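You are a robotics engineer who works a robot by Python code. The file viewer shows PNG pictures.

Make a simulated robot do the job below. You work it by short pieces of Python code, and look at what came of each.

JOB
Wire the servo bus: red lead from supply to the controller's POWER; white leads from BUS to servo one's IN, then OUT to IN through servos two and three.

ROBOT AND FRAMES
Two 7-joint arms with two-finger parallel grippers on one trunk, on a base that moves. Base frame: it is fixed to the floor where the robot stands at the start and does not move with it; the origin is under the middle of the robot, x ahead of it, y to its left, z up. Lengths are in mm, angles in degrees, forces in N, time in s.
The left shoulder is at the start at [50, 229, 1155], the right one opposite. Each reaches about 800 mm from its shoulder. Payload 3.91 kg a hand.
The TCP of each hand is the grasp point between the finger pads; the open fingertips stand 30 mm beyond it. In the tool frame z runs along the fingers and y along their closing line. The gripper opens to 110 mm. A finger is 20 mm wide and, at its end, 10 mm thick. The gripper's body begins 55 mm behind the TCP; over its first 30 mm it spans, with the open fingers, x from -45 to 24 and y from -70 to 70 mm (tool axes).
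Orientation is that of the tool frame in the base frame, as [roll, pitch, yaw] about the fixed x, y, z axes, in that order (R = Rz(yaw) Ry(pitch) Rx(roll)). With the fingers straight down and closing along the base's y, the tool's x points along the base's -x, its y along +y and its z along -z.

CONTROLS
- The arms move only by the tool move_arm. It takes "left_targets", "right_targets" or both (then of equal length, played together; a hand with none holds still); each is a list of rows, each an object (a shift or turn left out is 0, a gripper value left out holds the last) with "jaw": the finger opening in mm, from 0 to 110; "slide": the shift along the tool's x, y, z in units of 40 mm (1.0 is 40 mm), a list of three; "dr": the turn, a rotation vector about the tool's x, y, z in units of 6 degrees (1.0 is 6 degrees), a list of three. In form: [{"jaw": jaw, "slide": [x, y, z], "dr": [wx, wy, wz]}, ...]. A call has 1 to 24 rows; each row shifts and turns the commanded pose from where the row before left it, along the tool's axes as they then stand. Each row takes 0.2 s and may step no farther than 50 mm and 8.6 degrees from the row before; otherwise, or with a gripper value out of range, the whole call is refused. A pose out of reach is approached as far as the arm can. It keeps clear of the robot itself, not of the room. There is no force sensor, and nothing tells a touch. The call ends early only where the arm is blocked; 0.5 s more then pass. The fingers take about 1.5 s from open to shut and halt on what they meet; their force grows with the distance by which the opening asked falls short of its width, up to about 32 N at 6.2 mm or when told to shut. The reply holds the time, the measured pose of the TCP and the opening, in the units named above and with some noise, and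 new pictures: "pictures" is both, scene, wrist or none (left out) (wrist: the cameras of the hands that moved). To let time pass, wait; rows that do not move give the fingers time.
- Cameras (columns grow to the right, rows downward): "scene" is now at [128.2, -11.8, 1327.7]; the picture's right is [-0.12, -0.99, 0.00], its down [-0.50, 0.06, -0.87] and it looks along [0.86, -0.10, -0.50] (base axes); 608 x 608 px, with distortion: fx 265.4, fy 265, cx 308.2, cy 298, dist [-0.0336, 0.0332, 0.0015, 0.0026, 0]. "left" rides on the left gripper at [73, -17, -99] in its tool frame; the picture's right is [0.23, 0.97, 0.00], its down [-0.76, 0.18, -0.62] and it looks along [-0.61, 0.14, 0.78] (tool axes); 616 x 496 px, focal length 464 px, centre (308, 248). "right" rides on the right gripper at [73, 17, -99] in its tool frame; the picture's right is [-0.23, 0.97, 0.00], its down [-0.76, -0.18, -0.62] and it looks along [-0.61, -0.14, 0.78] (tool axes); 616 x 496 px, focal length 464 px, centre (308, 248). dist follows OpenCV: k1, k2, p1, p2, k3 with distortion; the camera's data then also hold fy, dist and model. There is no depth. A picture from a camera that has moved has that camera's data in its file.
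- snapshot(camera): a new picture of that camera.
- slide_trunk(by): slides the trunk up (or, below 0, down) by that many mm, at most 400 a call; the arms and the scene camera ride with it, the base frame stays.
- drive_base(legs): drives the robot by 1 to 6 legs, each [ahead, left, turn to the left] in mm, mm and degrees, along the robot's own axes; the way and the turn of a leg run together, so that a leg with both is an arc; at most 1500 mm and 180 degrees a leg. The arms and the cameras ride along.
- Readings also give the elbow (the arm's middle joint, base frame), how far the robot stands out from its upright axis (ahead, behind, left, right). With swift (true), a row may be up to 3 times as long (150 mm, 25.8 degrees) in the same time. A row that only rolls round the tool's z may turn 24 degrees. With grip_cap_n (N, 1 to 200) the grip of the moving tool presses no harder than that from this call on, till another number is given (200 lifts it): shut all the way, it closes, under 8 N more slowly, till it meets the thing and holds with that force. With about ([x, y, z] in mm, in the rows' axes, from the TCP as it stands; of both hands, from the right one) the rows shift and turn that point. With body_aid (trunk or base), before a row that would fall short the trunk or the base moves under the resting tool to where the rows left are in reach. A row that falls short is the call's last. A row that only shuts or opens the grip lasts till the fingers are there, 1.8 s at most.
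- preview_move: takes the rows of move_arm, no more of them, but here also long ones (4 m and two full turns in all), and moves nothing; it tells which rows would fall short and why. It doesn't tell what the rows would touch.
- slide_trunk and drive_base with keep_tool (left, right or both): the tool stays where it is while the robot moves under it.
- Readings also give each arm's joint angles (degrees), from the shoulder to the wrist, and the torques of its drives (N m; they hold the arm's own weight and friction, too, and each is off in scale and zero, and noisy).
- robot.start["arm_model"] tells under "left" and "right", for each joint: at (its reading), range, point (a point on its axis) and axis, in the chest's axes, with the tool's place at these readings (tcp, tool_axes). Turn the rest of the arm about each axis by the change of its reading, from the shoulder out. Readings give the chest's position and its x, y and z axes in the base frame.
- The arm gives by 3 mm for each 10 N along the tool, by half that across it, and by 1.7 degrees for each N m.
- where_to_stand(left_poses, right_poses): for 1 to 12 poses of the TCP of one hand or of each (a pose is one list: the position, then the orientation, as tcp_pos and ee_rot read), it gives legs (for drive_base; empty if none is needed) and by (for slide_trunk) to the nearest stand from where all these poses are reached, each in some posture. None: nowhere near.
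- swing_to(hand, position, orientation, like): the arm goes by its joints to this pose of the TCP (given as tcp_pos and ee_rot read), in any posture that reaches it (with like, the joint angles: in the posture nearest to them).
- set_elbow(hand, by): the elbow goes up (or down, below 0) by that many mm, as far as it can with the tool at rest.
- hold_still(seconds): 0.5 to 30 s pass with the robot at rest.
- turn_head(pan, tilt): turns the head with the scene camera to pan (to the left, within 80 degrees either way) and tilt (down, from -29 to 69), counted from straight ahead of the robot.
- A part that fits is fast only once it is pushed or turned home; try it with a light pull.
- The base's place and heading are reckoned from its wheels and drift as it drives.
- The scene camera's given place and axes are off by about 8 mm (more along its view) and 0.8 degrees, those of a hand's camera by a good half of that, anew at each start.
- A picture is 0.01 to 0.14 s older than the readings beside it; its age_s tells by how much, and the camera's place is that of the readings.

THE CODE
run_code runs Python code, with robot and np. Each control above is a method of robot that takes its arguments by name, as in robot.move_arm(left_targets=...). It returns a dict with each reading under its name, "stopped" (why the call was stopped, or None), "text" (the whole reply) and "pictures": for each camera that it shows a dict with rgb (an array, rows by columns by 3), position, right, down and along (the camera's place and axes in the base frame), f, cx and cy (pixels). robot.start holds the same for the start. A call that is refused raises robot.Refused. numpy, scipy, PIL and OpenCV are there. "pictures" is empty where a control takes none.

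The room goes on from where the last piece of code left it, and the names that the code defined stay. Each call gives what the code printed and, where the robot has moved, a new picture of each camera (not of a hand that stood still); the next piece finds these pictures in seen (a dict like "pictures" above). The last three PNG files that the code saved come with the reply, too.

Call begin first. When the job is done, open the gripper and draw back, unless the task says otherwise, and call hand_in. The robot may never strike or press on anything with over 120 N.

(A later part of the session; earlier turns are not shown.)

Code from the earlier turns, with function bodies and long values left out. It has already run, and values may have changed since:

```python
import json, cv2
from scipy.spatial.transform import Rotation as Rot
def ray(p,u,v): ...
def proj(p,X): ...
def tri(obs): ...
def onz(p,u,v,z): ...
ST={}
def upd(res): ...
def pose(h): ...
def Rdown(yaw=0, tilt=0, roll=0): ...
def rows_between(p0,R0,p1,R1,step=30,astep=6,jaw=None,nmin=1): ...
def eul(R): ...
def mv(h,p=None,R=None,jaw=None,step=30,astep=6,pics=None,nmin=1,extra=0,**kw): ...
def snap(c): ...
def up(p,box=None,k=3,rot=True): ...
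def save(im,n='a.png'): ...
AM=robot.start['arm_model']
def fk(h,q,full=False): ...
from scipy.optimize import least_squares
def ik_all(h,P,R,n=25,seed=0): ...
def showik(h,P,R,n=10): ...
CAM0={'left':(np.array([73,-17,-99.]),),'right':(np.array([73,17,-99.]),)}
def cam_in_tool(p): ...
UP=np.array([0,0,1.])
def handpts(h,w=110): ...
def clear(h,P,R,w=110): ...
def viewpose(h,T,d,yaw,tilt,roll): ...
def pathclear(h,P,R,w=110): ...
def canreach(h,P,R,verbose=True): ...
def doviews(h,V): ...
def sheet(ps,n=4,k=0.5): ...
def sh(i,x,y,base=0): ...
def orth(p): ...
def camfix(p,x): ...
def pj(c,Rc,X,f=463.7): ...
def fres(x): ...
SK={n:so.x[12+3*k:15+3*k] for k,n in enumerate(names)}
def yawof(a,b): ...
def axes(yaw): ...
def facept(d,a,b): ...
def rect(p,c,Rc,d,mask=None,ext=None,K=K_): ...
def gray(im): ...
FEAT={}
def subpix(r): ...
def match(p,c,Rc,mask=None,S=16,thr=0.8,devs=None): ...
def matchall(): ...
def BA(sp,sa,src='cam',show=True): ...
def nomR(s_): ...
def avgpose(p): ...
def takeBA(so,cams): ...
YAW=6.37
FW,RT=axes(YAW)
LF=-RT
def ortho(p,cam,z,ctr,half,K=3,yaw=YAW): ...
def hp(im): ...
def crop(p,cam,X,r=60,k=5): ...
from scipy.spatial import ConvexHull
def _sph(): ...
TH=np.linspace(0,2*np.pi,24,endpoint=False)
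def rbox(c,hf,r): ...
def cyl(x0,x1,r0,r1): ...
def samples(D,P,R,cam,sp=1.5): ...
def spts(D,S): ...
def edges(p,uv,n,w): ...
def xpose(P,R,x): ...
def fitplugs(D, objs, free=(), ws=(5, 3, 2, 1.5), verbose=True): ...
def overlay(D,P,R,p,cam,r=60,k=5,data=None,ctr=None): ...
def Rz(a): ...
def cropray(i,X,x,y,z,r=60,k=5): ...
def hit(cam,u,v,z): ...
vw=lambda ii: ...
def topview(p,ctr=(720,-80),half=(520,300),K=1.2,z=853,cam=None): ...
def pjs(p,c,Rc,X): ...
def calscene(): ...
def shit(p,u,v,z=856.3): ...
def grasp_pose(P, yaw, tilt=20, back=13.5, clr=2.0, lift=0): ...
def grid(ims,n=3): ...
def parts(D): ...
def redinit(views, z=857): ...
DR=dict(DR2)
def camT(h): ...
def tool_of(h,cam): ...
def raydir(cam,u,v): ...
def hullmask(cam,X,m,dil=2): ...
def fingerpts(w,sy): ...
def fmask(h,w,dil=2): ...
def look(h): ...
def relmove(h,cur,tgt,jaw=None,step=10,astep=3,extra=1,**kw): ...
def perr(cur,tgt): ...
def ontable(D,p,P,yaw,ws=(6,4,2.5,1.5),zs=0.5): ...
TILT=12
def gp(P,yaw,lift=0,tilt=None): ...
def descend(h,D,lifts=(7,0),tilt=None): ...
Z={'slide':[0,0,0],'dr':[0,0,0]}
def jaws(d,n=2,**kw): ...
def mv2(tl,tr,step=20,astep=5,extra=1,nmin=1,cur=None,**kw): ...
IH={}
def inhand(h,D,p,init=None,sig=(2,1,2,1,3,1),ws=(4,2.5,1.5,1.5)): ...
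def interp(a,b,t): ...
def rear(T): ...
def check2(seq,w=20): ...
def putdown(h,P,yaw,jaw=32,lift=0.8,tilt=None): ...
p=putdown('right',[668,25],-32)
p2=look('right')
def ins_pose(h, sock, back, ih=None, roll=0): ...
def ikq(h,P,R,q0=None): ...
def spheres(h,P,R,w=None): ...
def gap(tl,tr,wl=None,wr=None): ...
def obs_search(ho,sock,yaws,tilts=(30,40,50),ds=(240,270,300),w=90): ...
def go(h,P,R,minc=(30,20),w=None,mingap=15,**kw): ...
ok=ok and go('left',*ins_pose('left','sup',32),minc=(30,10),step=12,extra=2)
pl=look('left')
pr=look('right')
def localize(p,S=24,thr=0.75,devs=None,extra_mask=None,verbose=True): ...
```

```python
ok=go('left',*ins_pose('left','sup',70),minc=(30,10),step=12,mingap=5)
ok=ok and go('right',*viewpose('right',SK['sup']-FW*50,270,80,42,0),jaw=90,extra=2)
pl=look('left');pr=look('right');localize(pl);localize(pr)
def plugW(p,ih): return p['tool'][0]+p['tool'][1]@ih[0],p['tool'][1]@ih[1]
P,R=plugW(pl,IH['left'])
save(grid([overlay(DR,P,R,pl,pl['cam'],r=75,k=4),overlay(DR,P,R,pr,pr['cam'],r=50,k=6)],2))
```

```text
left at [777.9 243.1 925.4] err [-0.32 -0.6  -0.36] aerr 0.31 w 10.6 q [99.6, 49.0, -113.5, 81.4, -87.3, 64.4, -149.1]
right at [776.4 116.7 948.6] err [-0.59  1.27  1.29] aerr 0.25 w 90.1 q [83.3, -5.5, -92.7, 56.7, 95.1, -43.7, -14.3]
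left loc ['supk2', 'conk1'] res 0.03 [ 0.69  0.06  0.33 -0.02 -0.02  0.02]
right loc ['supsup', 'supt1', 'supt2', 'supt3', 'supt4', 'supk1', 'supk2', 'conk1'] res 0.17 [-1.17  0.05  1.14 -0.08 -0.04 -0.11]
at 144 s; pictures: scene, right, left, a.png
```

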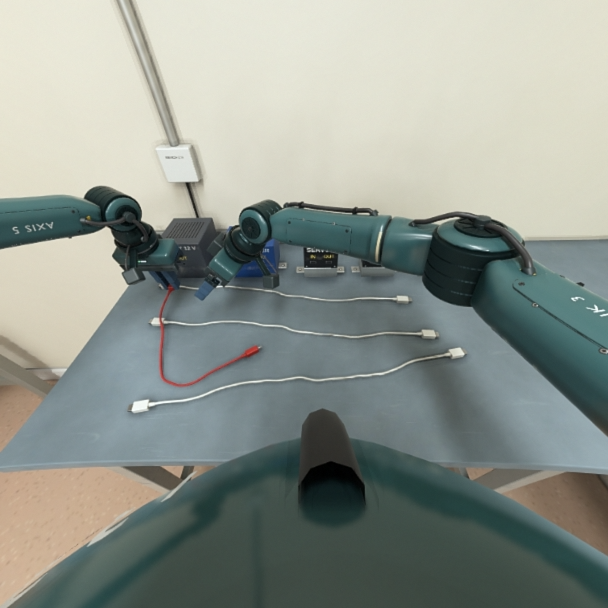

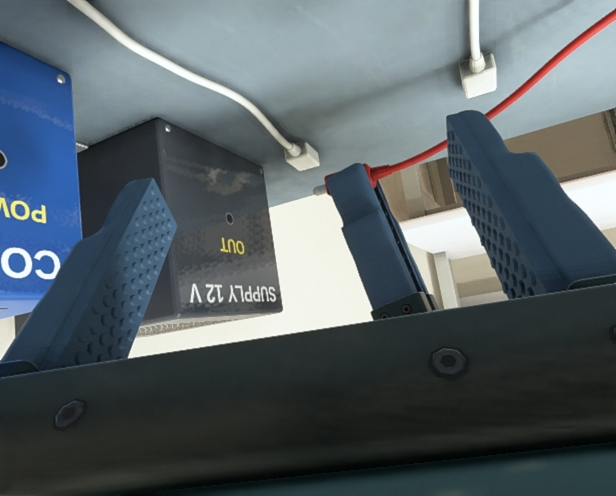

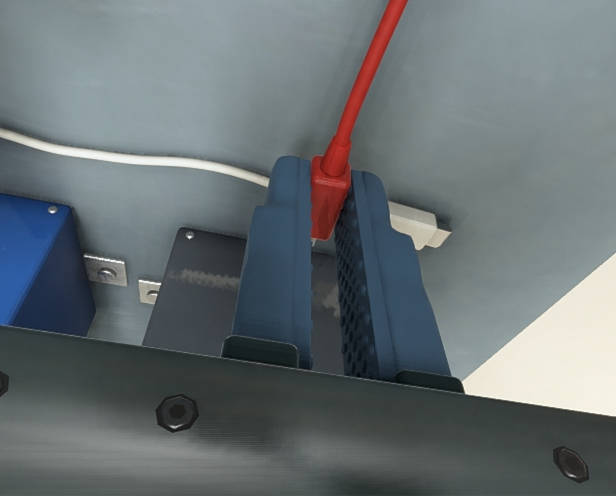

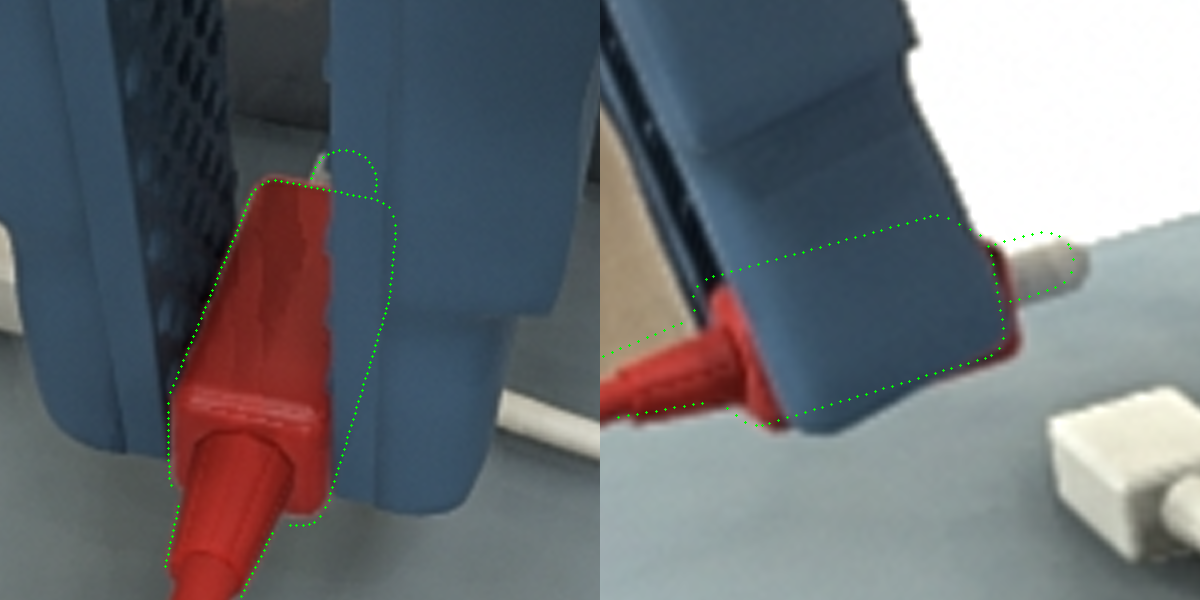

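```python
def finger_occ(T,w,mg=0.7):
    out=[]
    for sy in(-1,1):
        for (a,y1,z0,z1) in((9.6,10.2,-55,28),(10,14.5,-55,9)):
            X=np.array([[x*(a+mg),sy*y,z] for x in(-1,1) for y in(w/2-0.5-mg,w/2+y1+mg) for z in(z0,z1+mg)])
            out.append(ConvexHull(X@T[1].T+T[0]).equations)
    return out
def occluded(X,c,occ,skip=3.0):
    d=c-X;L=np.linalg.norm(d,axis=1,keepdims=True);d=d/L;bad=np.zeros(len(X),bool)
    for E in occ:
        den=d@E[:,:3].T;num=-(X@E[:,:3].T+E[:,3]);t=num/np.where(np.abs(den)<1e-9,1e-9,den)
        lo=np.where(den<0,t,-1e9).max(1);hi=np.where(den>=0,t,1e9).min(1)
        bad|=(np.maximum(lo,skip)<hi)
    return bad
def fit2(D,P0,R0,views,sig=(2,1,2,1,3,1),ws=(4,2.5,1.5,1.5),camsig=0.15):
    # views: (pic,cam,mask,occluders); each camera may shift a little
    nv=len(views);x=np.zeros(6+3*nv)
    for w in ws:
        data=[];P,R=xpose(P0,R0,x)
        for vi,(p,cam,mask,occ) in enumerate(views):
            cm=(cam[0]+x[6+3*vi:9+3*vi],cam[1]);S=samples(D,P,R,cm,sp=1.2);Xl=spts(D,S);X=Xl@R.T+P;uv=pj(*cm,X);e,ok=edges(p,uv,S[:,4:6],w)
            ok&=(uv[:,0]>3)&(uv[:,0]<612)&(uv[:,1]>3)&(uv[:,1]<492)&~occluded(X,cam[0],occ)
            if mask is not None: ok&=mask[np.clip(uv[:,1].round().astype(int),0,495),np.clip(uv[:,0].round().astype(int),0,615)]>0
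            data.append((vi,Xl[ok],S[ok],e[ok],p))
        def f(x):
            P,R=xpose(P0,R0,x);r=[]
            for vi,Xl,S,e,_ in data:
                cam=views[vi][1];r.append(((pj(cam[0]+x[6+3*vi:9+3*vi],cam[1],Xl@R.T+P)-e)*S[:,4:6]).sum(1)/0.5)
            r=np.concatenate(r);r=np.sign(r)*np.sqrt(np.log1p((r/(w*.6))**2))*(w*.6)
            return np.r_[r,x[:6]/np.array(sig),x[6:]/camsig]
        so=least_squares(f,x,max_nfev=15);x=so.x
    n=sum(len(d[2]) for d in data);sd=np.sqrt(np.diag(np.linalg.inv(so.jac.T@so.jac)))
    print('n',[len(d[2]) for d in data],'med res %.2f'%(0.5*np.median(np.abs(so.fun[:n]))),'dx',x[:6],'sd',sd[:6],'cam',x[6:])
    P,R=xpose(P0,R0,x);return P,R,data,[(v[1][0]+x[6+3*i:9+3*i],v[1][1]) for i,v in enumerate(views)]
def joint(h,D,po,pv,update=True,**kw):
    occ=finger_occ(po['tool'],po['w']);P0,R0=plugW(po,IH[h])
    P,R,data,cams=fit2(D,P0,R0,[(po,po['cam'],None,occ),(pv,pv['cam'],pv['mask'],occ)],**kw)
    T=tool_of(h,cams[0]);ih=(T[1].T@(P-T[0]),T[1].T@R)
    print('in hand',ih[0],'rel',eul(Rdown(0,TILT)@ih[1]),'world',P,eul(R))
    if update: IH[h]=ih
    return (P,R),grid([overlay(D,P,R,po,cams[0],r=75,k=4,data=data),overlay(D,P,R,pv,cams[1],r=50,k=6,data=data)],2)
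IH['left']=(np.array([-14.7,0.3,29.3]),Rdown(0,TILT).T)
_,im=joint('left',DR,pl,pr);save(im)
```

```text
n [53, 81] med res 0.21 dx [ 0.7   0.83 -0.45 -1.35  0.03  1.09] sd [0.16 0.21 0.17 0.73 0.2  0.29] cam [-0.07  0.04  0.03  0.07 -0.06 -0.02]
in hand [-15.35   1.08  29.93] rel [-1.35  0.04  1.09] world [799.09 246.02 900.02] [-1.55  0.06  7.27]
at 144 s; pictures: a.png
```

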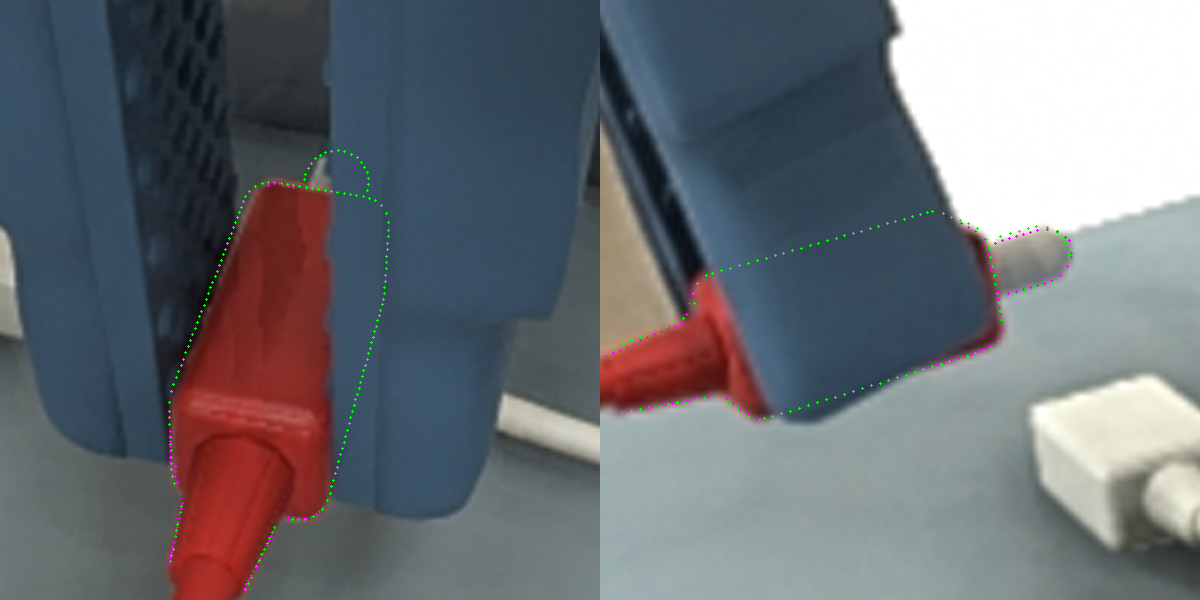

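```python
def near_occ(T,w,c):
    o=finger_occ(T,w);y=(T[1].T@(c-T[0]))[1]
    return o[:2] if y<0 else o[2:]
def joint(h,D,po,pv,update=True,sig=(2,1,2,.5,2,.4),**kw):
    P0,R0=plugW(po,IH[h]);vs=[(po,po['cam'],None,near_occ(po['tool'],po['w'],po['cam'][0]))]
    if pv is not None: vs.append((pv,pv['cam'],pv['mask'],near_occ(po['tool'],po['w'],pv['cam'][0])))
    P,R,data,cams=fit2(D,P0,R0,vs,sig=sig,**kw)
    T=tool_of(h,cams[0]);ih=(T[1].T@(P-T[0]),T[1].T@R)
    print('in hand',ih[0],'rel',eul(Rdown(0,TILT)@ih[1]),'world',P,eul(R))
    if update: IH[h]=ih
    return (P,R),grid([overlay(D,P,R,po,cams[0],r=75,k=4,data=data)]+([overlay(D,P,R,pv,cams[1],r=50,k=6,data=data)] if pv is not None else []),2)
IH['left']=(np.array([-15.3,0.3,29.9]),Rdown(0,TILT).T)
_,im=joint('left',DR,pl,pr);save(im)
```

```text
n [109, 82] med res 0.18 dx [-0.07  0.58  0.06  0.   -0.24  0.54] sd [0.16 0.17 0.16 0.41 0.18 0.13] cam [-0.06  0.07  0.09  0.06 -0.09 -0.09]
in hand [-15.28   0.8   29.92] rel [ 0.   -0.24  0.54] world [799.06 245.77 900.07] [-0.2  -0.22  6.73]
at 144 s; pictures: a.png
```

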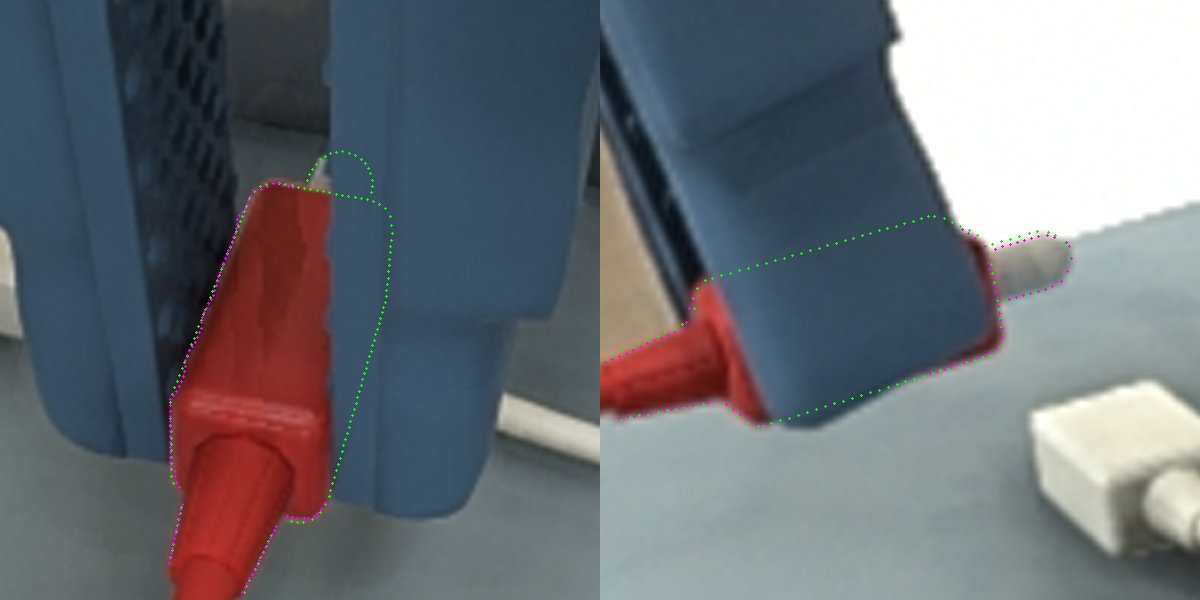

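```python
def sockerr(sock,P,R,D):
    tip=P+R[:,0]*D['Lt'];d=tip-SK[sock];e=eul(Rz(YAW).T@R)
    return 'gap(body) %.2f | tip: ahead %.2f left %.2f up %.2f | roll %.2f pitch %.2f yaw %.2f'%((SK[sock]-P)@FW,d@FW,d@LF,d[2],*e)
def state(h,sock,D,obs=True,fit=True):
    po=look(h);localize(po);pv=None
    if obs:
        pv=look('left' if h=='right' else 'right')
        m=np.ones((496,616),np.uint8)
        for sy in(-1,1): hullmask(pv['cam'],fingerpts(po['w'],sy)@po['tool'][1].T+po['tool'][0],m,3)
        localize(pv,extra_mask=m)
    print('  own cam:',sockerr(sock,*plugW(po,IH[h]),D));im=None
    if fit:
        (P,R),im=joint(h,D,po,pv,update=False,ws=(2.5,1.5,1.5));print('  fitted :',sockerr(sock,P,R,D))
    print('  tq',ST[h+'_joint torques'],'q',ST[h+'_joint angles'])
    return po,pv,im
def step_to(h,sock,back,po,step=5,off=(0,0),**kw):
    P,R=ins_pose(h,sock,back);return relmove(h,po['tool'],(P+LF*off[0]+UP*off[1],R),step=step,extra=2,**kw)
po=pl
for b in(25,13,13):
    step_to('left','sup',b,po,step=8);po,pv,im=state('left','sup',DR)
save(im)
```

```text
left loc ['supk2', 'conk1'] res 0.02 [-0.45  0.15 -0.72 -0.01  0.02  0.01]
right loc ['supsup', 'supt1', 'supt2', 'supt3', 'supt4', 'supk1', 'supk2', 'conk1'] res 0.06 [-1.   -0.11  0.92 -0.01 -0.05 -0.05]
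  own cam: gap(body) 25.79 | tip: ahead -16.29 left 0.66 up 0.67 | roll 0.24 pitch -0.18 yaw 0.36
n [110, 33] med res 0.12 dx [-0.32 -0.32  1.15  0.48 -1.45 -0.46] sd [0.18 0.17 0.2  0.4  0.39 0.13] cam [ 0.14  0.    0.09 -0.14  0.01 -0.1 ]
in hand [-15.04   0.49  28.79] rel [ 0.49 -1.69  0.07] world [841.02 251.19 902.82] [ 0.72 -1.63  6.25]
  fitted : gap(body) 26.11 | tip: ahead -16.62 left 0.25 up 2.05 | roll 0.72 pitch -1.63 yaw -0.12
  tq [14.12, -0.41, 4.44, -1.17, -0.24, -0.15, -0.07] q [96.6, 41.3, -111.2, 67.0, -83.8, 65.8, -156.2]
left loc ['supk1', 'supk2', 'conk1'] res 0.02 [ 0.18 -0.99  0.34 -0.   -0.01 -0.03]
right loc ['supt3', 'supt4', 'supk1', 'supk2', 'conk1'] res 0.07 [-0.98 -0.07  0.91 -0.01 -0.05 -0.05]
  own cam: gap(body) 13.38 | tip: ahead -3.88 left -0.10 up -0.07 | roll -0.01 pitch -0.07 yaw 0.00
n [109, 51] med res 0.15 dx [-0.23 -0.31  0.67  0.47 -0.81 -0.36] sd [0.18 0.17 0.19 0.4  0.27 0.12] cam [ 0.14 -0.05 -0.02 -0.14  0.06  0.02]
in hand [-15.06   0.55  29.17] rel [ 0.47 -1.04  0.18] world [853.52 251.9  901.63] [ 0.46 -0.87  6.01]
  fitted : gap(body) 13.62 | tip: ahead -4.12 left -0.47 up 0.74 | roll 0.46 pitch -0.87 yaw -0.36
  tq [15.22, -0.81, 4.22, -0.87, -0.25, 0.0, 0.0] q [95.4, 38.9, -110.2, 62.0, -82.4, 66.1, -159.4]
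left loc ['supk1', 'supk2', 'conk1'] res 0.04 [ 0.16 -1.    0.35  0.02 -0.   -0.02]
right loc ['supt3', 'supt4', 'supk1', 'supk2', 'conk1'] res 0.08 [-0.99 -0.1   0.88 -0.   -0.05 -0.05]
  own cam: gap(body) 13.41 | tip: ahead -3.91 left -0.05 up 0.04 | roll 0.02 pitch -0.06 yaw 0.01
n [109, 51] med res 0.13 dx [-0.23 -0.3   0.7   0.49 -0.98 -0.4 ] sd [0.18 0.17 0.18 0.4  0.24 0.12] cam [ 0.12 -0.04 -0.03 -0.12  0.05  0.02]
in hand [-15.09   0.55  29.14] rel [ 0.5  -1.21  0.14] world [853.49 251.95 901.77] [ 0.51 -1.04  5.97]
  fitted : gap(body) 13.64 | tip: ahead -4.14 left -0.42 up 0.90 | roll 0.51 pitch -1.04 yaw -0.40
  tq [14.94, -0.29, 4.39, -1.21, -0.14, -0.04, -0.05] q [95.4, 39.0, -110.2, 62.0, -82.4, 66.1, -159.4]
at 148 s; pictures: scene, left, a.png
```

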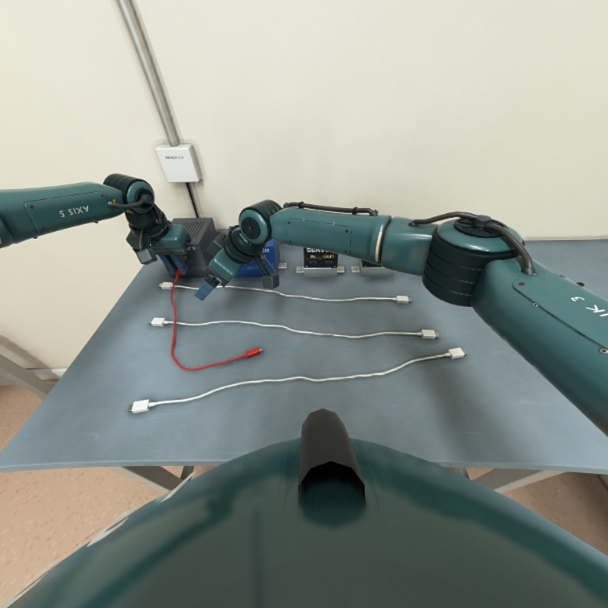

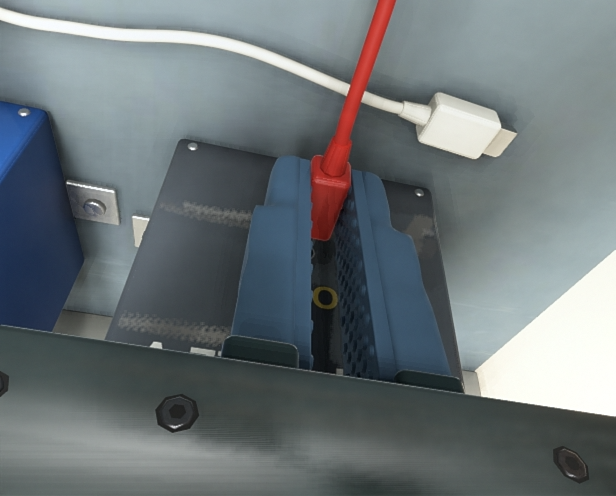

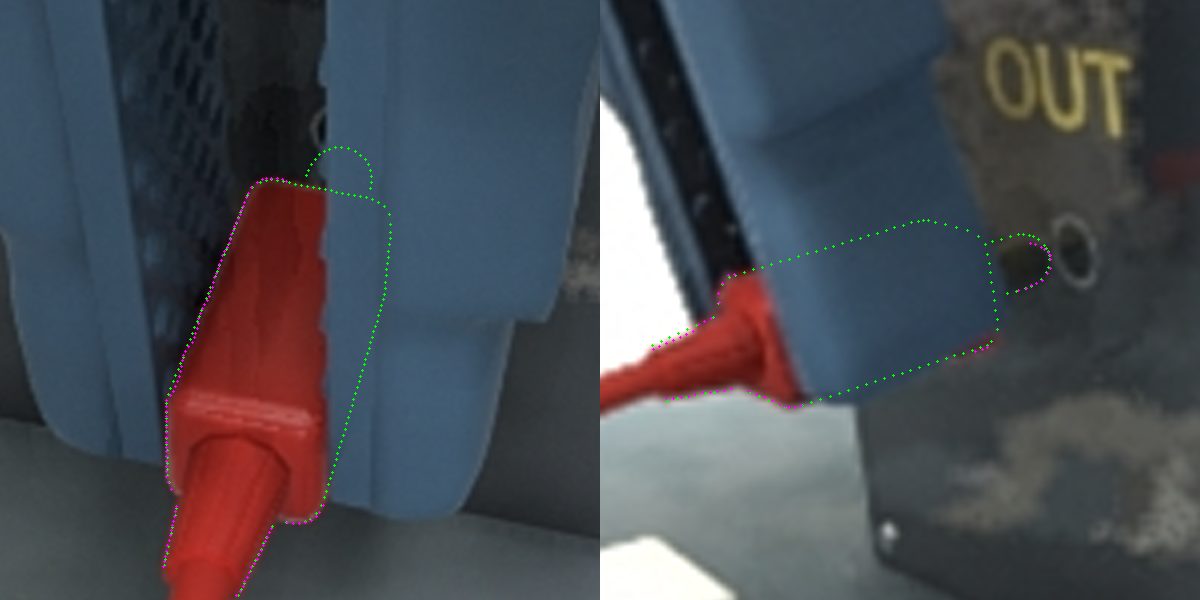

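```python
def avgpic(h,n=4):
    return np.mean([robot.snapshot(camera=h)['pictures'][h]['rgb'].astype(np.float32) for _ in range(n)],0)
def zoom(p,X,r=25,k=12,lo=None,hi=None,marks=(),D=None,T=None):
    im,M=crop(p,p['cam'],X,r,k);im=im.astype(np.float32)
    lo=np.percentile(im,1) if lo is None else lo;hi=np.percentile(im,97) if hi is None else hi
    im=np.clip((im-lo)/(hi-lo)*255,0,255).astype(np.uint8)
    if T is not None:
        S=samples(D,*T,p['cam']);uv=pj(*p['cam'],spts(D,S)@T[1].T+T[0])
        for q in uv@M[:,:2].T+M[:,2]: cv2.circle(im,tuple(int(round(a)) for a in q),1,(0,255,0),-1)
    for X_ in marks:
        for q in pj(*p['cam'],X_)@M[:,:2].T+M[:,2]: cv2.circle(im,tuple(int(round(a)) for a in q),1,(255,255,0),-1)
    return im
def rim(sock):
    if sock in('sup','pow'): return SK[sock]+3.7*(np.outer(np.cos(TH),LF)+np.outer(np.sin(TH),UP))
    t=np.linspace(-1,1,9);return SK[sock]+np.vstack([np.outer(7*t,LF)+s_*3.3*UP for s_ in(-1,1)]+[np.outer(3.3*t[::2],UP)+s_*7*LF for s_ in(-1,1)])
ax=SK['sup']-np.outer(np.arange(0,14,1.),FW)
T=plugW(po,IH['left'])
save(grid([zoom(pv,SK['sup']-FW*10,lo=20,hi=120),zoom(pv,SK['sup']-FW*10,lo=20,hi=120,marks=[rim('sup'),ax],D=DR,T=T),zoom(po,SK['sup']-FW*6,lo=10,hi=110),zoom(po,SK['sup']-FW*6,lo=10,hi=110,marks=[rim('sup'),ax],D=DR,T=T)],2))
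```

```text
at 148 s; pictures: a.png
```

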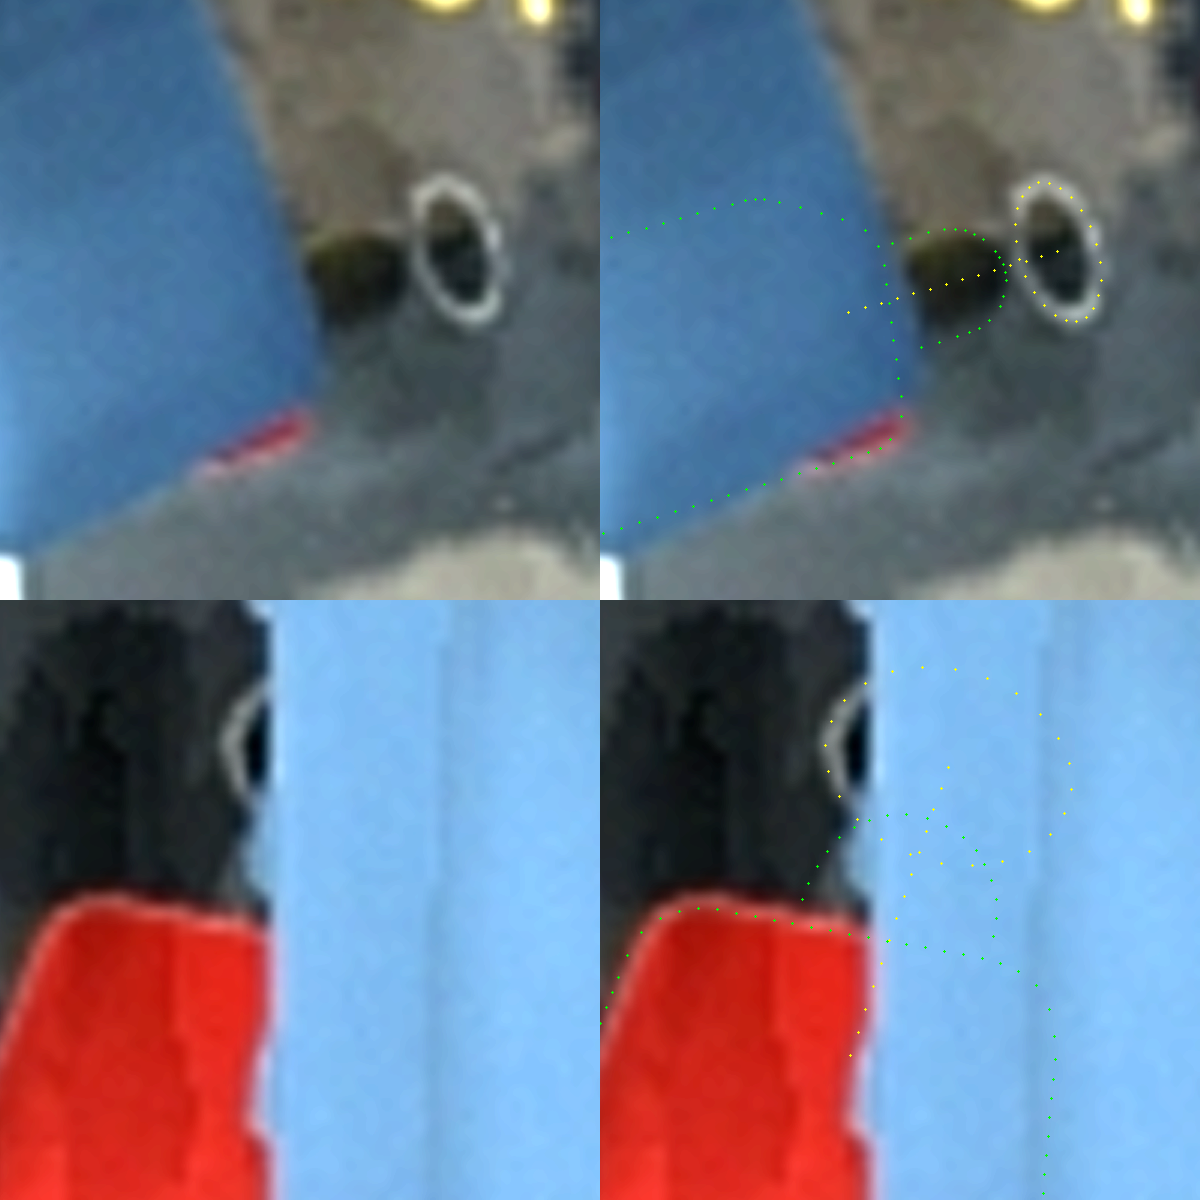

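```python
def tq(h,n=3):
    a=[]
    for i in range(n): upd(robot.hold_still(seconds=0.5));a.append(ST[h+'_joint torques'])
    return np.mean(a,0)
def force(h,dt):
    q=np.array(ST[h+'_joint angles'],float);T=fk(h,q);X=T[0]+T[1]@IH[h][0];J=[]
    for i in range(7):
        d=np.zeros(7);d[i]=.5;T2=fk(h,q+d);J.append((T2[0]+T2[1]@IH[h][0]-X)/np.radians(.5)/1000)
    J=np.array(J);w=1/np.array([.6,.6,.35,.35,.12,.12,.1])
    F=np.linalg.lstsq(J*w[:,None],np.array(dt)*w,rcond=None)[0];return np.array([F@FW,F@LF,F[2]])
def push(h,d,n=None,**kw):
    # d: world shift of the commanded pose
    R=pose(h)[1];d=np.array(d,float);n=n or max(1,int(np.ceil(np.linalg.norm(d)/1.0)))
    res=upd(robot.move_arm(**{h+'_targets':[{'slide':list(map(float,R.T@d/n/40))}]*min(n,22)+[Z]*2},**kw))
    if res['stopped']: print('STOPPED',res['stopped'])
def probe(h,sock,D,cmd):
    po=look(h);localize(po,verbose=False);ih=None
    print('cmd %.1f'%cmd,sockerr(sock,*plugW(po,IH[h]),D),'nf',len(po.get('m',[])),'F',force(h,tq(h,2)-TQ0));return po
TQ0=tq('left');cmd=13.4
for d in(3,2.5,2.5):
    push('left',FW*d);cmd-=d;po=probe('left','sup',DR,cmd)
po,pv,im=state('left','sup',DR);save(im)
```

```text
cmd 10.4 gap(body) 8.99 | tip: ahead 0.51 left 0.21 up 0.04 | roll 0.06 pitch -0.03 yaw 0.09 nf 3 F [ 0.74 -1.2  -0.11]
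cmd 7.9 gap(body) 7.88 | tip: ahead 1.62 left 0.25 up 0.09 | roll 0.05 pitch 0.14 yaw 0.02 nf 3 F [ 2.62 -1.08 -0.42]
cmd 5.4 gap(body) 6.60 | tip: ahead 2.90 left 0.14 up -0.15 | roll 0.14 pitch 0.22 yaw 0.15 nf 3 F [ 4.97 -2.7  -2.2 ]
left loc ['supk1', 'supk2', 'conk1'] res 0.04 [-0.05 -0.11  0.48 -0.03 -0.01  0.05]
right loc ['supt4', 'supk1', 'supk2', 'conk1'] res 0.03 [ 0.36  0.1   0.71 -0.02 -0.01 -0.02]
  own cam: gap(body) 6.59 | tip: ahead 2.91 left 0.13 up -0.18 | roll 0.16 pitch 0.23 yaw 0.16
n [112, 46] med res 0.20 dx [-0.52 -0.31  0.86  0.35 -0.91 -0.37] sd [0.19 0.17 0.18 0.39 0.29 0.12] cam [ 0.06 -0.01 -0.08 -0.06  0.01  0.08]
in hand [-14.91   0.49  28.88] rel [ 0.36 -1.14  0.17] world [859.97 252.82 901.76] [ 0.51 -0.67  6.15]
  fitted : gap(body) 7.10 | tip: ahead 2.40 left -0.24 up 0.83 | roll 0.51 pitch -0.67 yaw -0.22
  tq [15.16, -2.28, 4.84, -0.64, 0.15, -1.16, -0.1] q [94.7, 37.1, -109.7, 58.5, -81.7, 66.8, -160.8]
at 156 s; pictures: scene, left, a.png
```

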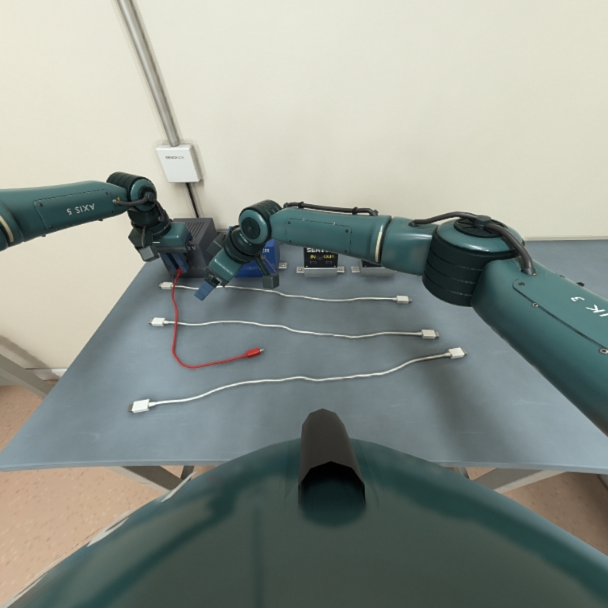

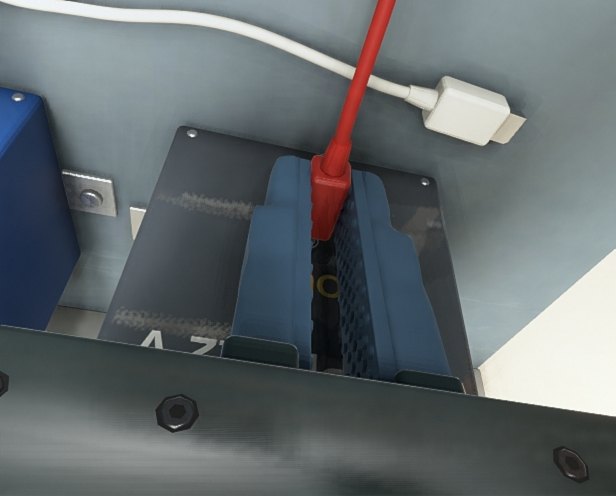

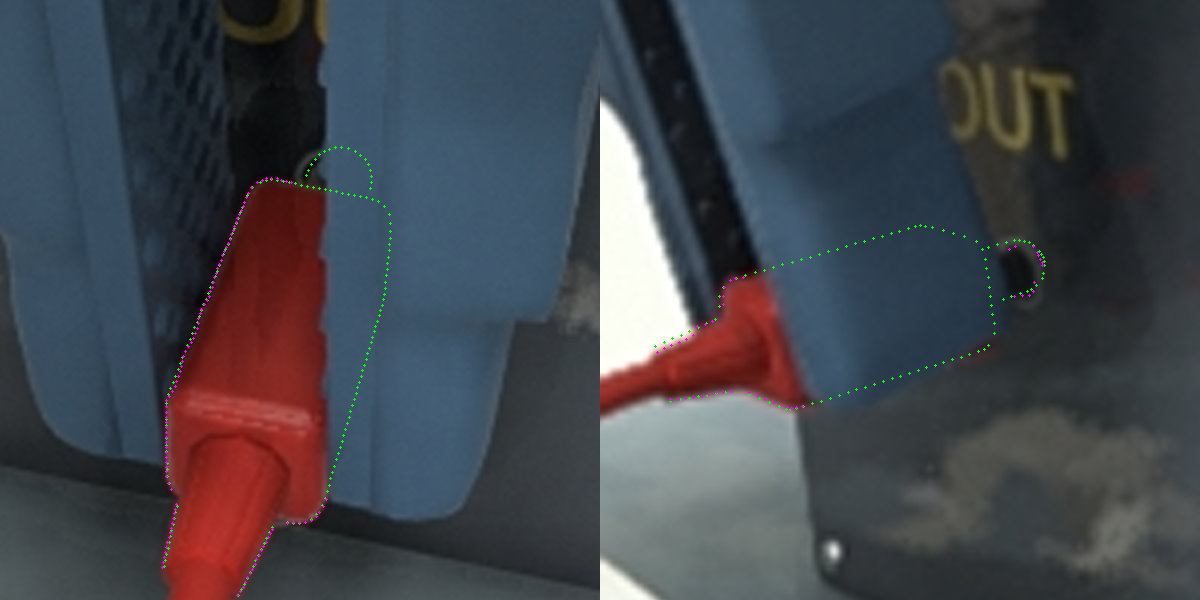

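```python
def probe(h,sock,D,cmd):
    po=look(h);localize(po,verbose=False);F=force(h,tq(h,2)-TQ0);P,R=plugW(po,IH[h])
    print('cmd %.1f'%cmd,sockerr(sock,P,R,D),'nf',len(po.get('m',[])),'F',F);return po,(SK[sock]-P)@FW,F
for i in range(6):
    push('left',FW*2);cmd-=2;po,g,F=probe('left','sup',DR,cmd)
    if g<0.3 or np.linalg.norm(F)>20: break
po,pv,im=state('left','sup',DR);save(im)
```

```text
cmd 3.4 gap(body) 5.38 | tip: ahead 4.12 left 0.19 up -0.12 | roll 0.07 pitch 0.41 yaw 0.05 nf 3 F [ 7.41 -0.27 -2.24]
cmd 1.4 gap(body) 4.64 | tip: ahead 4.86 left 0.22 up -0.08 | roll 0.10 pitch 0.78 yaw -0.02 nf 3 F [10.26  0.84 -1.31]
cmd -0.6 gap(body) 1.97 | tip: ahead 7.52 left 0.26 up 0.10 | roll 0.10 pitch 0.76 yaw -0.04 nf 3 F [ 9.6   0.56 -0.89]
cmd -2.6 gap(body) 0.39 | tip: ahead 9.11 left 0.19 up -0.04 | roll 0.14 pitch 0.77 yaw 0.01 nf 3 F [ 9.67  0.49 -0.95]
cmd -4.6 gap(body) -0.07 | tip: ahead 9.57 left 0.18 up 0.03 | roll 0.13 pitch 0.93 yaw 0.06 nf 3 F [13.71  1.2  -1.62]
left loc ['supk1', 'supk2', 'conk1'] res 0.09 [-0.46 -0.76  0.17  0.04  0.01  0.03]
right loc ['supt4', 'supk1', 'supk2', 'conk1'] res 0.06 [ 0.31  0.16  0.7  -0.05 -0.02 -0.06]
  own cam: gap(body) -0.09 | tip: ahead 9.59 left 0.21 up 0.00 | roll 0.12 pitch 0.94 yaw 0.04
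n [111, 34] med res 0.18 dx [-0.15 -0.35  1.03  0.29 -2.18 -0.58] sd [0.19 0.17 0.2  0.4  0.4  0.14] cam [ 0.18 -0.03  0.08 -0.18  0.04 -0.08]
in hand [-15.16   0.5   28.93] rel [ 0.31 -2.41 -0.05] world [866.99 253.66 902.23] [ 0.42 -1.24  5.82]
  fitted : gap(body) 0.03 | tip: ahead 9.46 left -0.24 up 1.39 | roll 0.42 pitch -1.24 yaw -0.55
  tq [17.95, -1.71, 5.25, -3.39, -1.1, -2.7, -0.08] q [93.9, 34.9, -109.1, 54.1, -80.6, 68.0, -163.4]
at 165 s; pictures: scene, left, a.png
```

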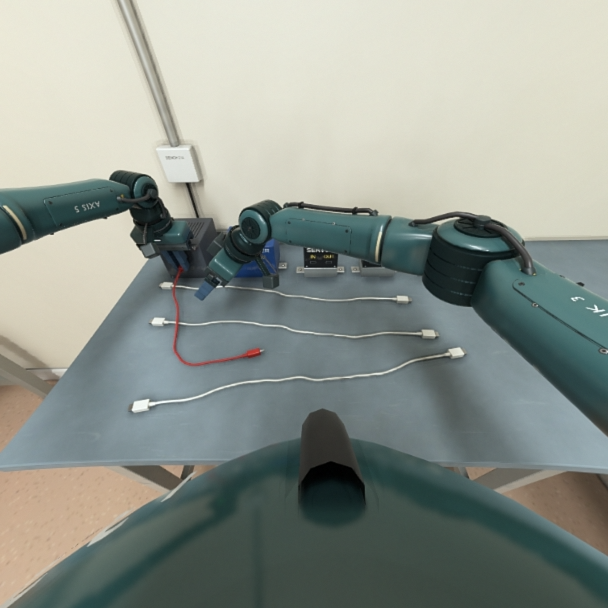

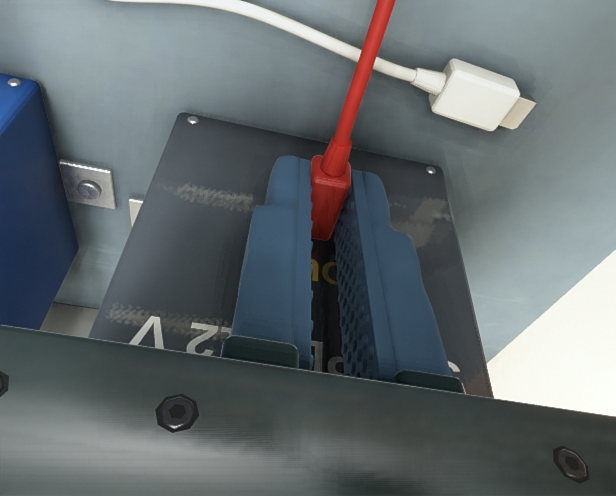

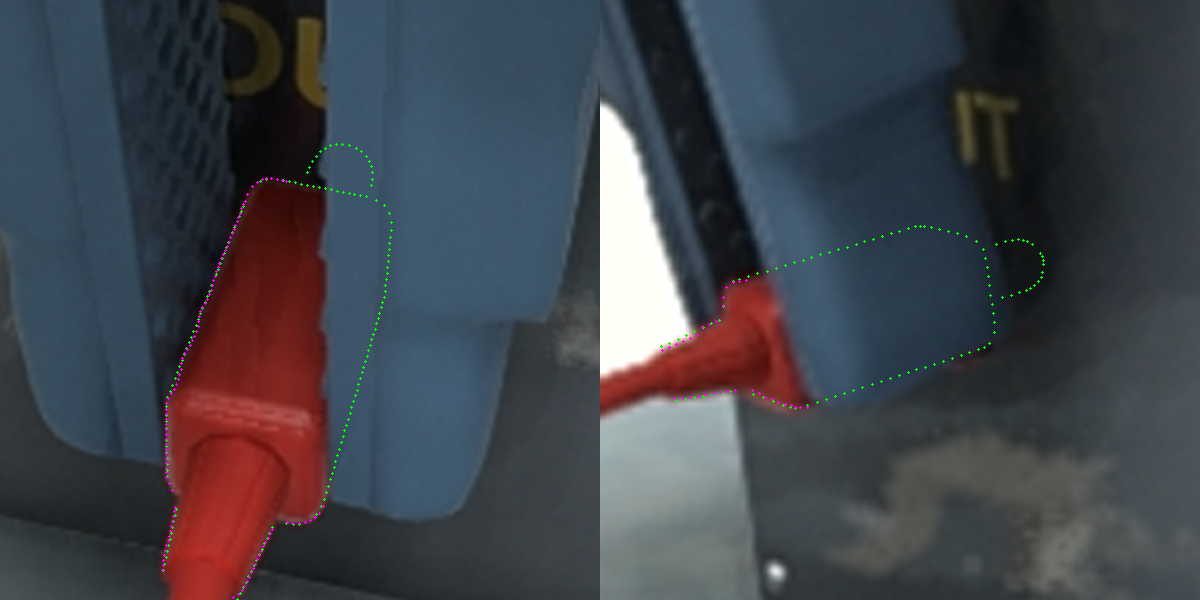

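```python
for d in(2,-3,-3,-1.5):
    push('left',FW*d);cmd-=d;po,g,F=probe('left','sup',DR,cmd)
```

```text
cmd -6.6 gap(body) -0.19 | tip: ahead 9.69 left 0.22 up -0.13 | roll 0.09 pitch 1.23 yaw 0.06 nf 3 F [18.78  1.95 -2.48]
cmd -3.6 gap(body) -0.24 | tip: ahead 9.74 left 0.26 up -0.11 | roll 0.10 pitch 1.01 yaw 0.07 nf 3 F [13.71  1.18 -1.56]
cmd -0.6 gap(body) -0.14 | tip: ahead 9.64 left 0.24 up 0.03 | roll 0.21 pitch 0.46 yaw 0.09 nf 3 F [ 5.01 -1.94 -0.54]
cmd 0.9 gap(body) -0.21 | tip: ahead 9.71 left 0.19 up -0.02 | roll 0.15 pitch 0.16 yaw 0.09 nf 3 F [ 0.02 -0.3   0.47]
at 173 s; pictures: scene
```

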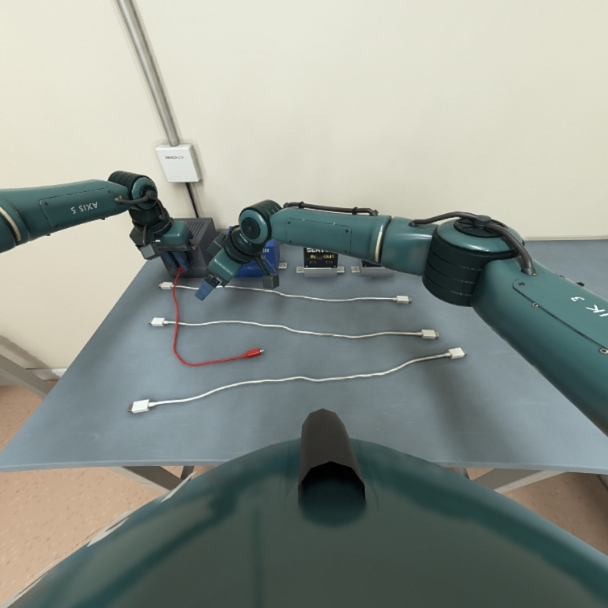

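```python
for d in(-1.3,5.5,-3.8):
    push('left',FW*d);cmd-=d;po,g,F=probe('left','sup',DR,cmd)
```

```text
cmd 2.2 gap(body) -0.18 | tip: ahead 9.68 left 0.23 up 0.02 | roll 0.04 pitch -0.04 yaw 0.09 nf 3 F [-2.79 -0.26  0.65]
cmd -3.3 gap(body) -0.16 | tip: ahead 9.66 left 0.14 up -0.05 | roll 0.09 pitch 0.70 yaw 0.10 nf 3 F [11.19  1.51 -1.72]
cmd 0.5 gap(body) -0.26 | tip: ahead 9.76 left 0.22 up -0.05 | roll 0.14 pitch 0.31 yaw 0.13 nf 3 F [ 2.24 -1.43 -0.45]
at 180 s; pictures: scene
```

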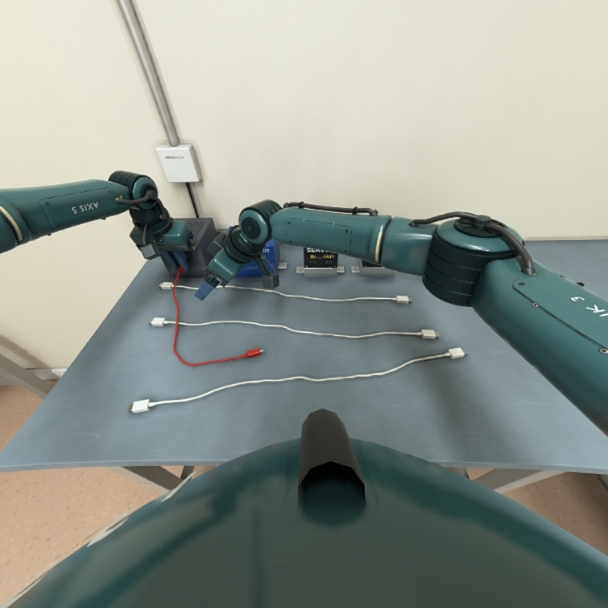

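```python
jaws({'left':28},1)
upd(robot.move_arm(left_targets=[{'slide':[0.03,0,-0.15]}]*6+[Z]))
def seated(sock,D,pics,k=6):
    vs=[]
    for p in pics:
        if localize(p,verbose=True) is not None: vs.append((p,p['cam'],p['mask'],[]))
    D2=dict(D);D2['Lt']=0.6 if not D['round'] else D['Wt']/2+0.01
    if D['round']: D2['Wt']=0.5;D2['Lt']=0.6
    P,R,data,cams=fit2(D2,SK[sock].copy(),Rz(YAW),vs,sig=(2,.5,.5,3 if not D['round'] else 15,2,2))
    print(sock,sockerr(sock,P,R,D))
    return grid([overlay(D2,P,R,v[0],c,r=50,k=k,data=data) for v,c in zip(vs,cams)],2)
save(seated('sup',DR,[look('left'),look('right')]))
```

```text
widths 27.9 90.1 None
left loc ['supk1', 'supk2', 'conk1'] res 0.06 [-0.04  0.35  1.38  0.03 -0.01  0.03]
right loc ['supt1', 'supt3', 'supt4', 'supk1', 'supk2', 'conk1'] res 0.03 [-0.99 -0.06  0.78  0.03 -0.01  0.  ]
n [160, 103] med res 0.10 dx [-0.06 -0.14  0.36 -0.58 -0.25 -0.48] sd [0.17 0.15 0.15 0.37 0.23 0.11] cam [ 0.03 -0.   -0.06 -0.03  0.01  0.03]
sup gap(body) 0.06 | tip: ahead 9.44 left -0.22 up 0.40 | roll -0.58 pitch -0.25 yaw -0.48
at 182 s; pictures: scene, left, a.png
```

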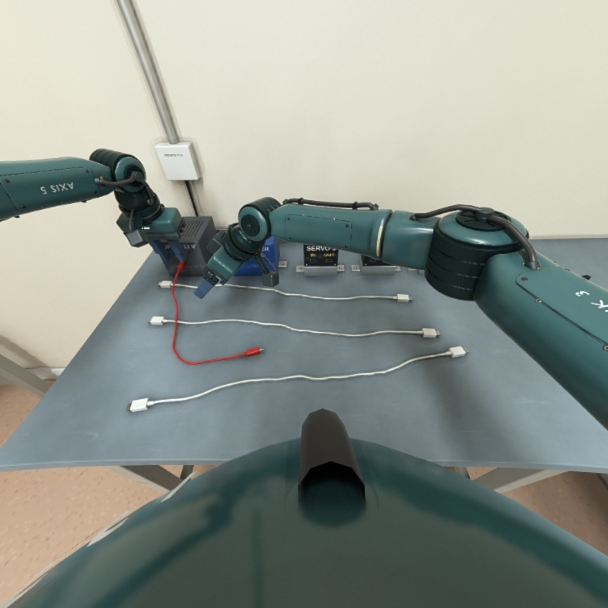

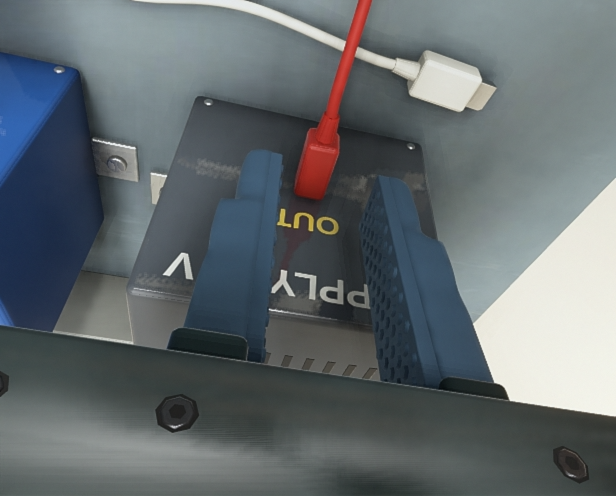

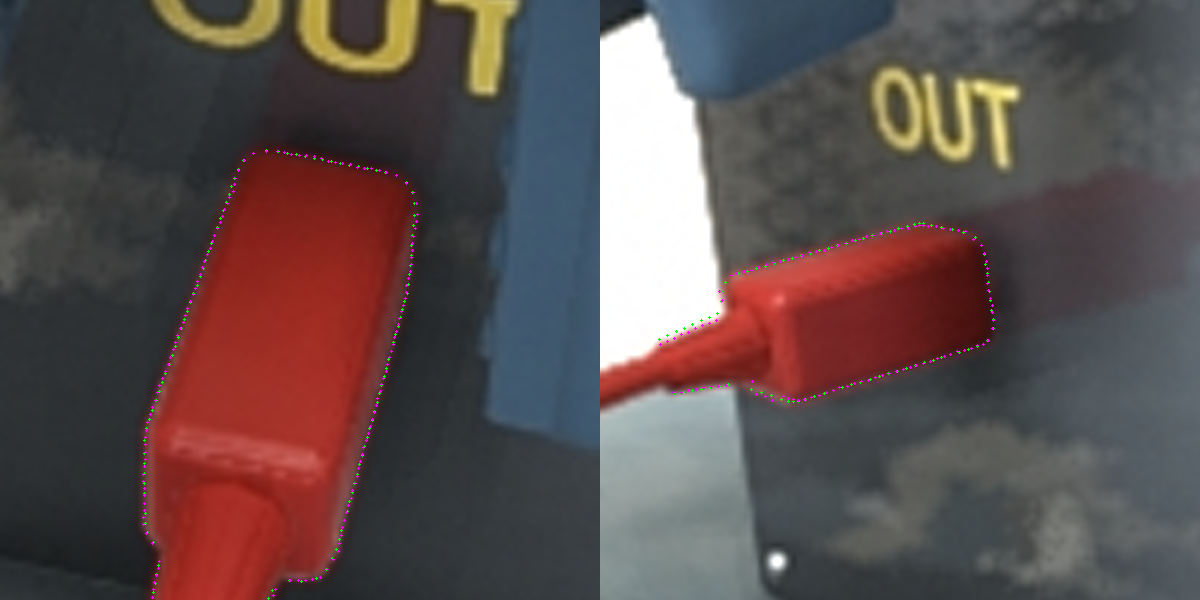

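```python
ok=go('left',[790,250,1040],Rdown(10,15),minc=(30,10),mingap=5)
ok=ok and go('right',[740,20,1010],Rdown(50,35))
ok=ok and go('right',[740,-330,1060],Rdown(15,25))
ok=ok and go('left',[670,200,1130],Rdown(15,20))
q=ST['left_joint angles'];like=[q[0],q[1],q[2],q[3],q[4]+180,-q[5],q[6]+180]
if ok:
    res=upd(robot.swing_to(hand='left',position=[670,200,1130],orientation=list(map(float,eul(Rdown(15,20)))),like=like));print(ST['left_joint angles'],res['stopped'])
SC=snap('scene');save(topview(SC))
```

```text
left at [ 790.6  251.5 1041.9] err [0.6 1.5 1.9] aerr 0.10 w 27.9 q [111.8, 48.6, -110.9, 79.2, -82.9, 75.7, -148.6]
right at [ 740.7   20.1 1011.2] err [0.7 0.1 1.2] aerr 0.16 w 90.1 q [103.8, 8.4, -104.2, 92.1, 76.7, -52.2, 49.9]
right at [ 736.3 -330.2 1059.7] err [-3.7 -0.2 -0.3] aerr 0.41 w 90.1 q [119.2, 62.4, -108.7, 122.3, 85.4, -73.5, 53.1]
left at [ 670.7  200.1 1128. ] err [ 0.7  0.1 -2. ] aerr 0.19 w 27.9 q [128.6, 61.8, -108.0, 111.7, -84.1, 87.7, -124.7]
[123.7, 62.7, -102.3, 111.9, 94.1, -89.5, 55.6] None
at 195 s; pictures: scene, right, left, a.png
```

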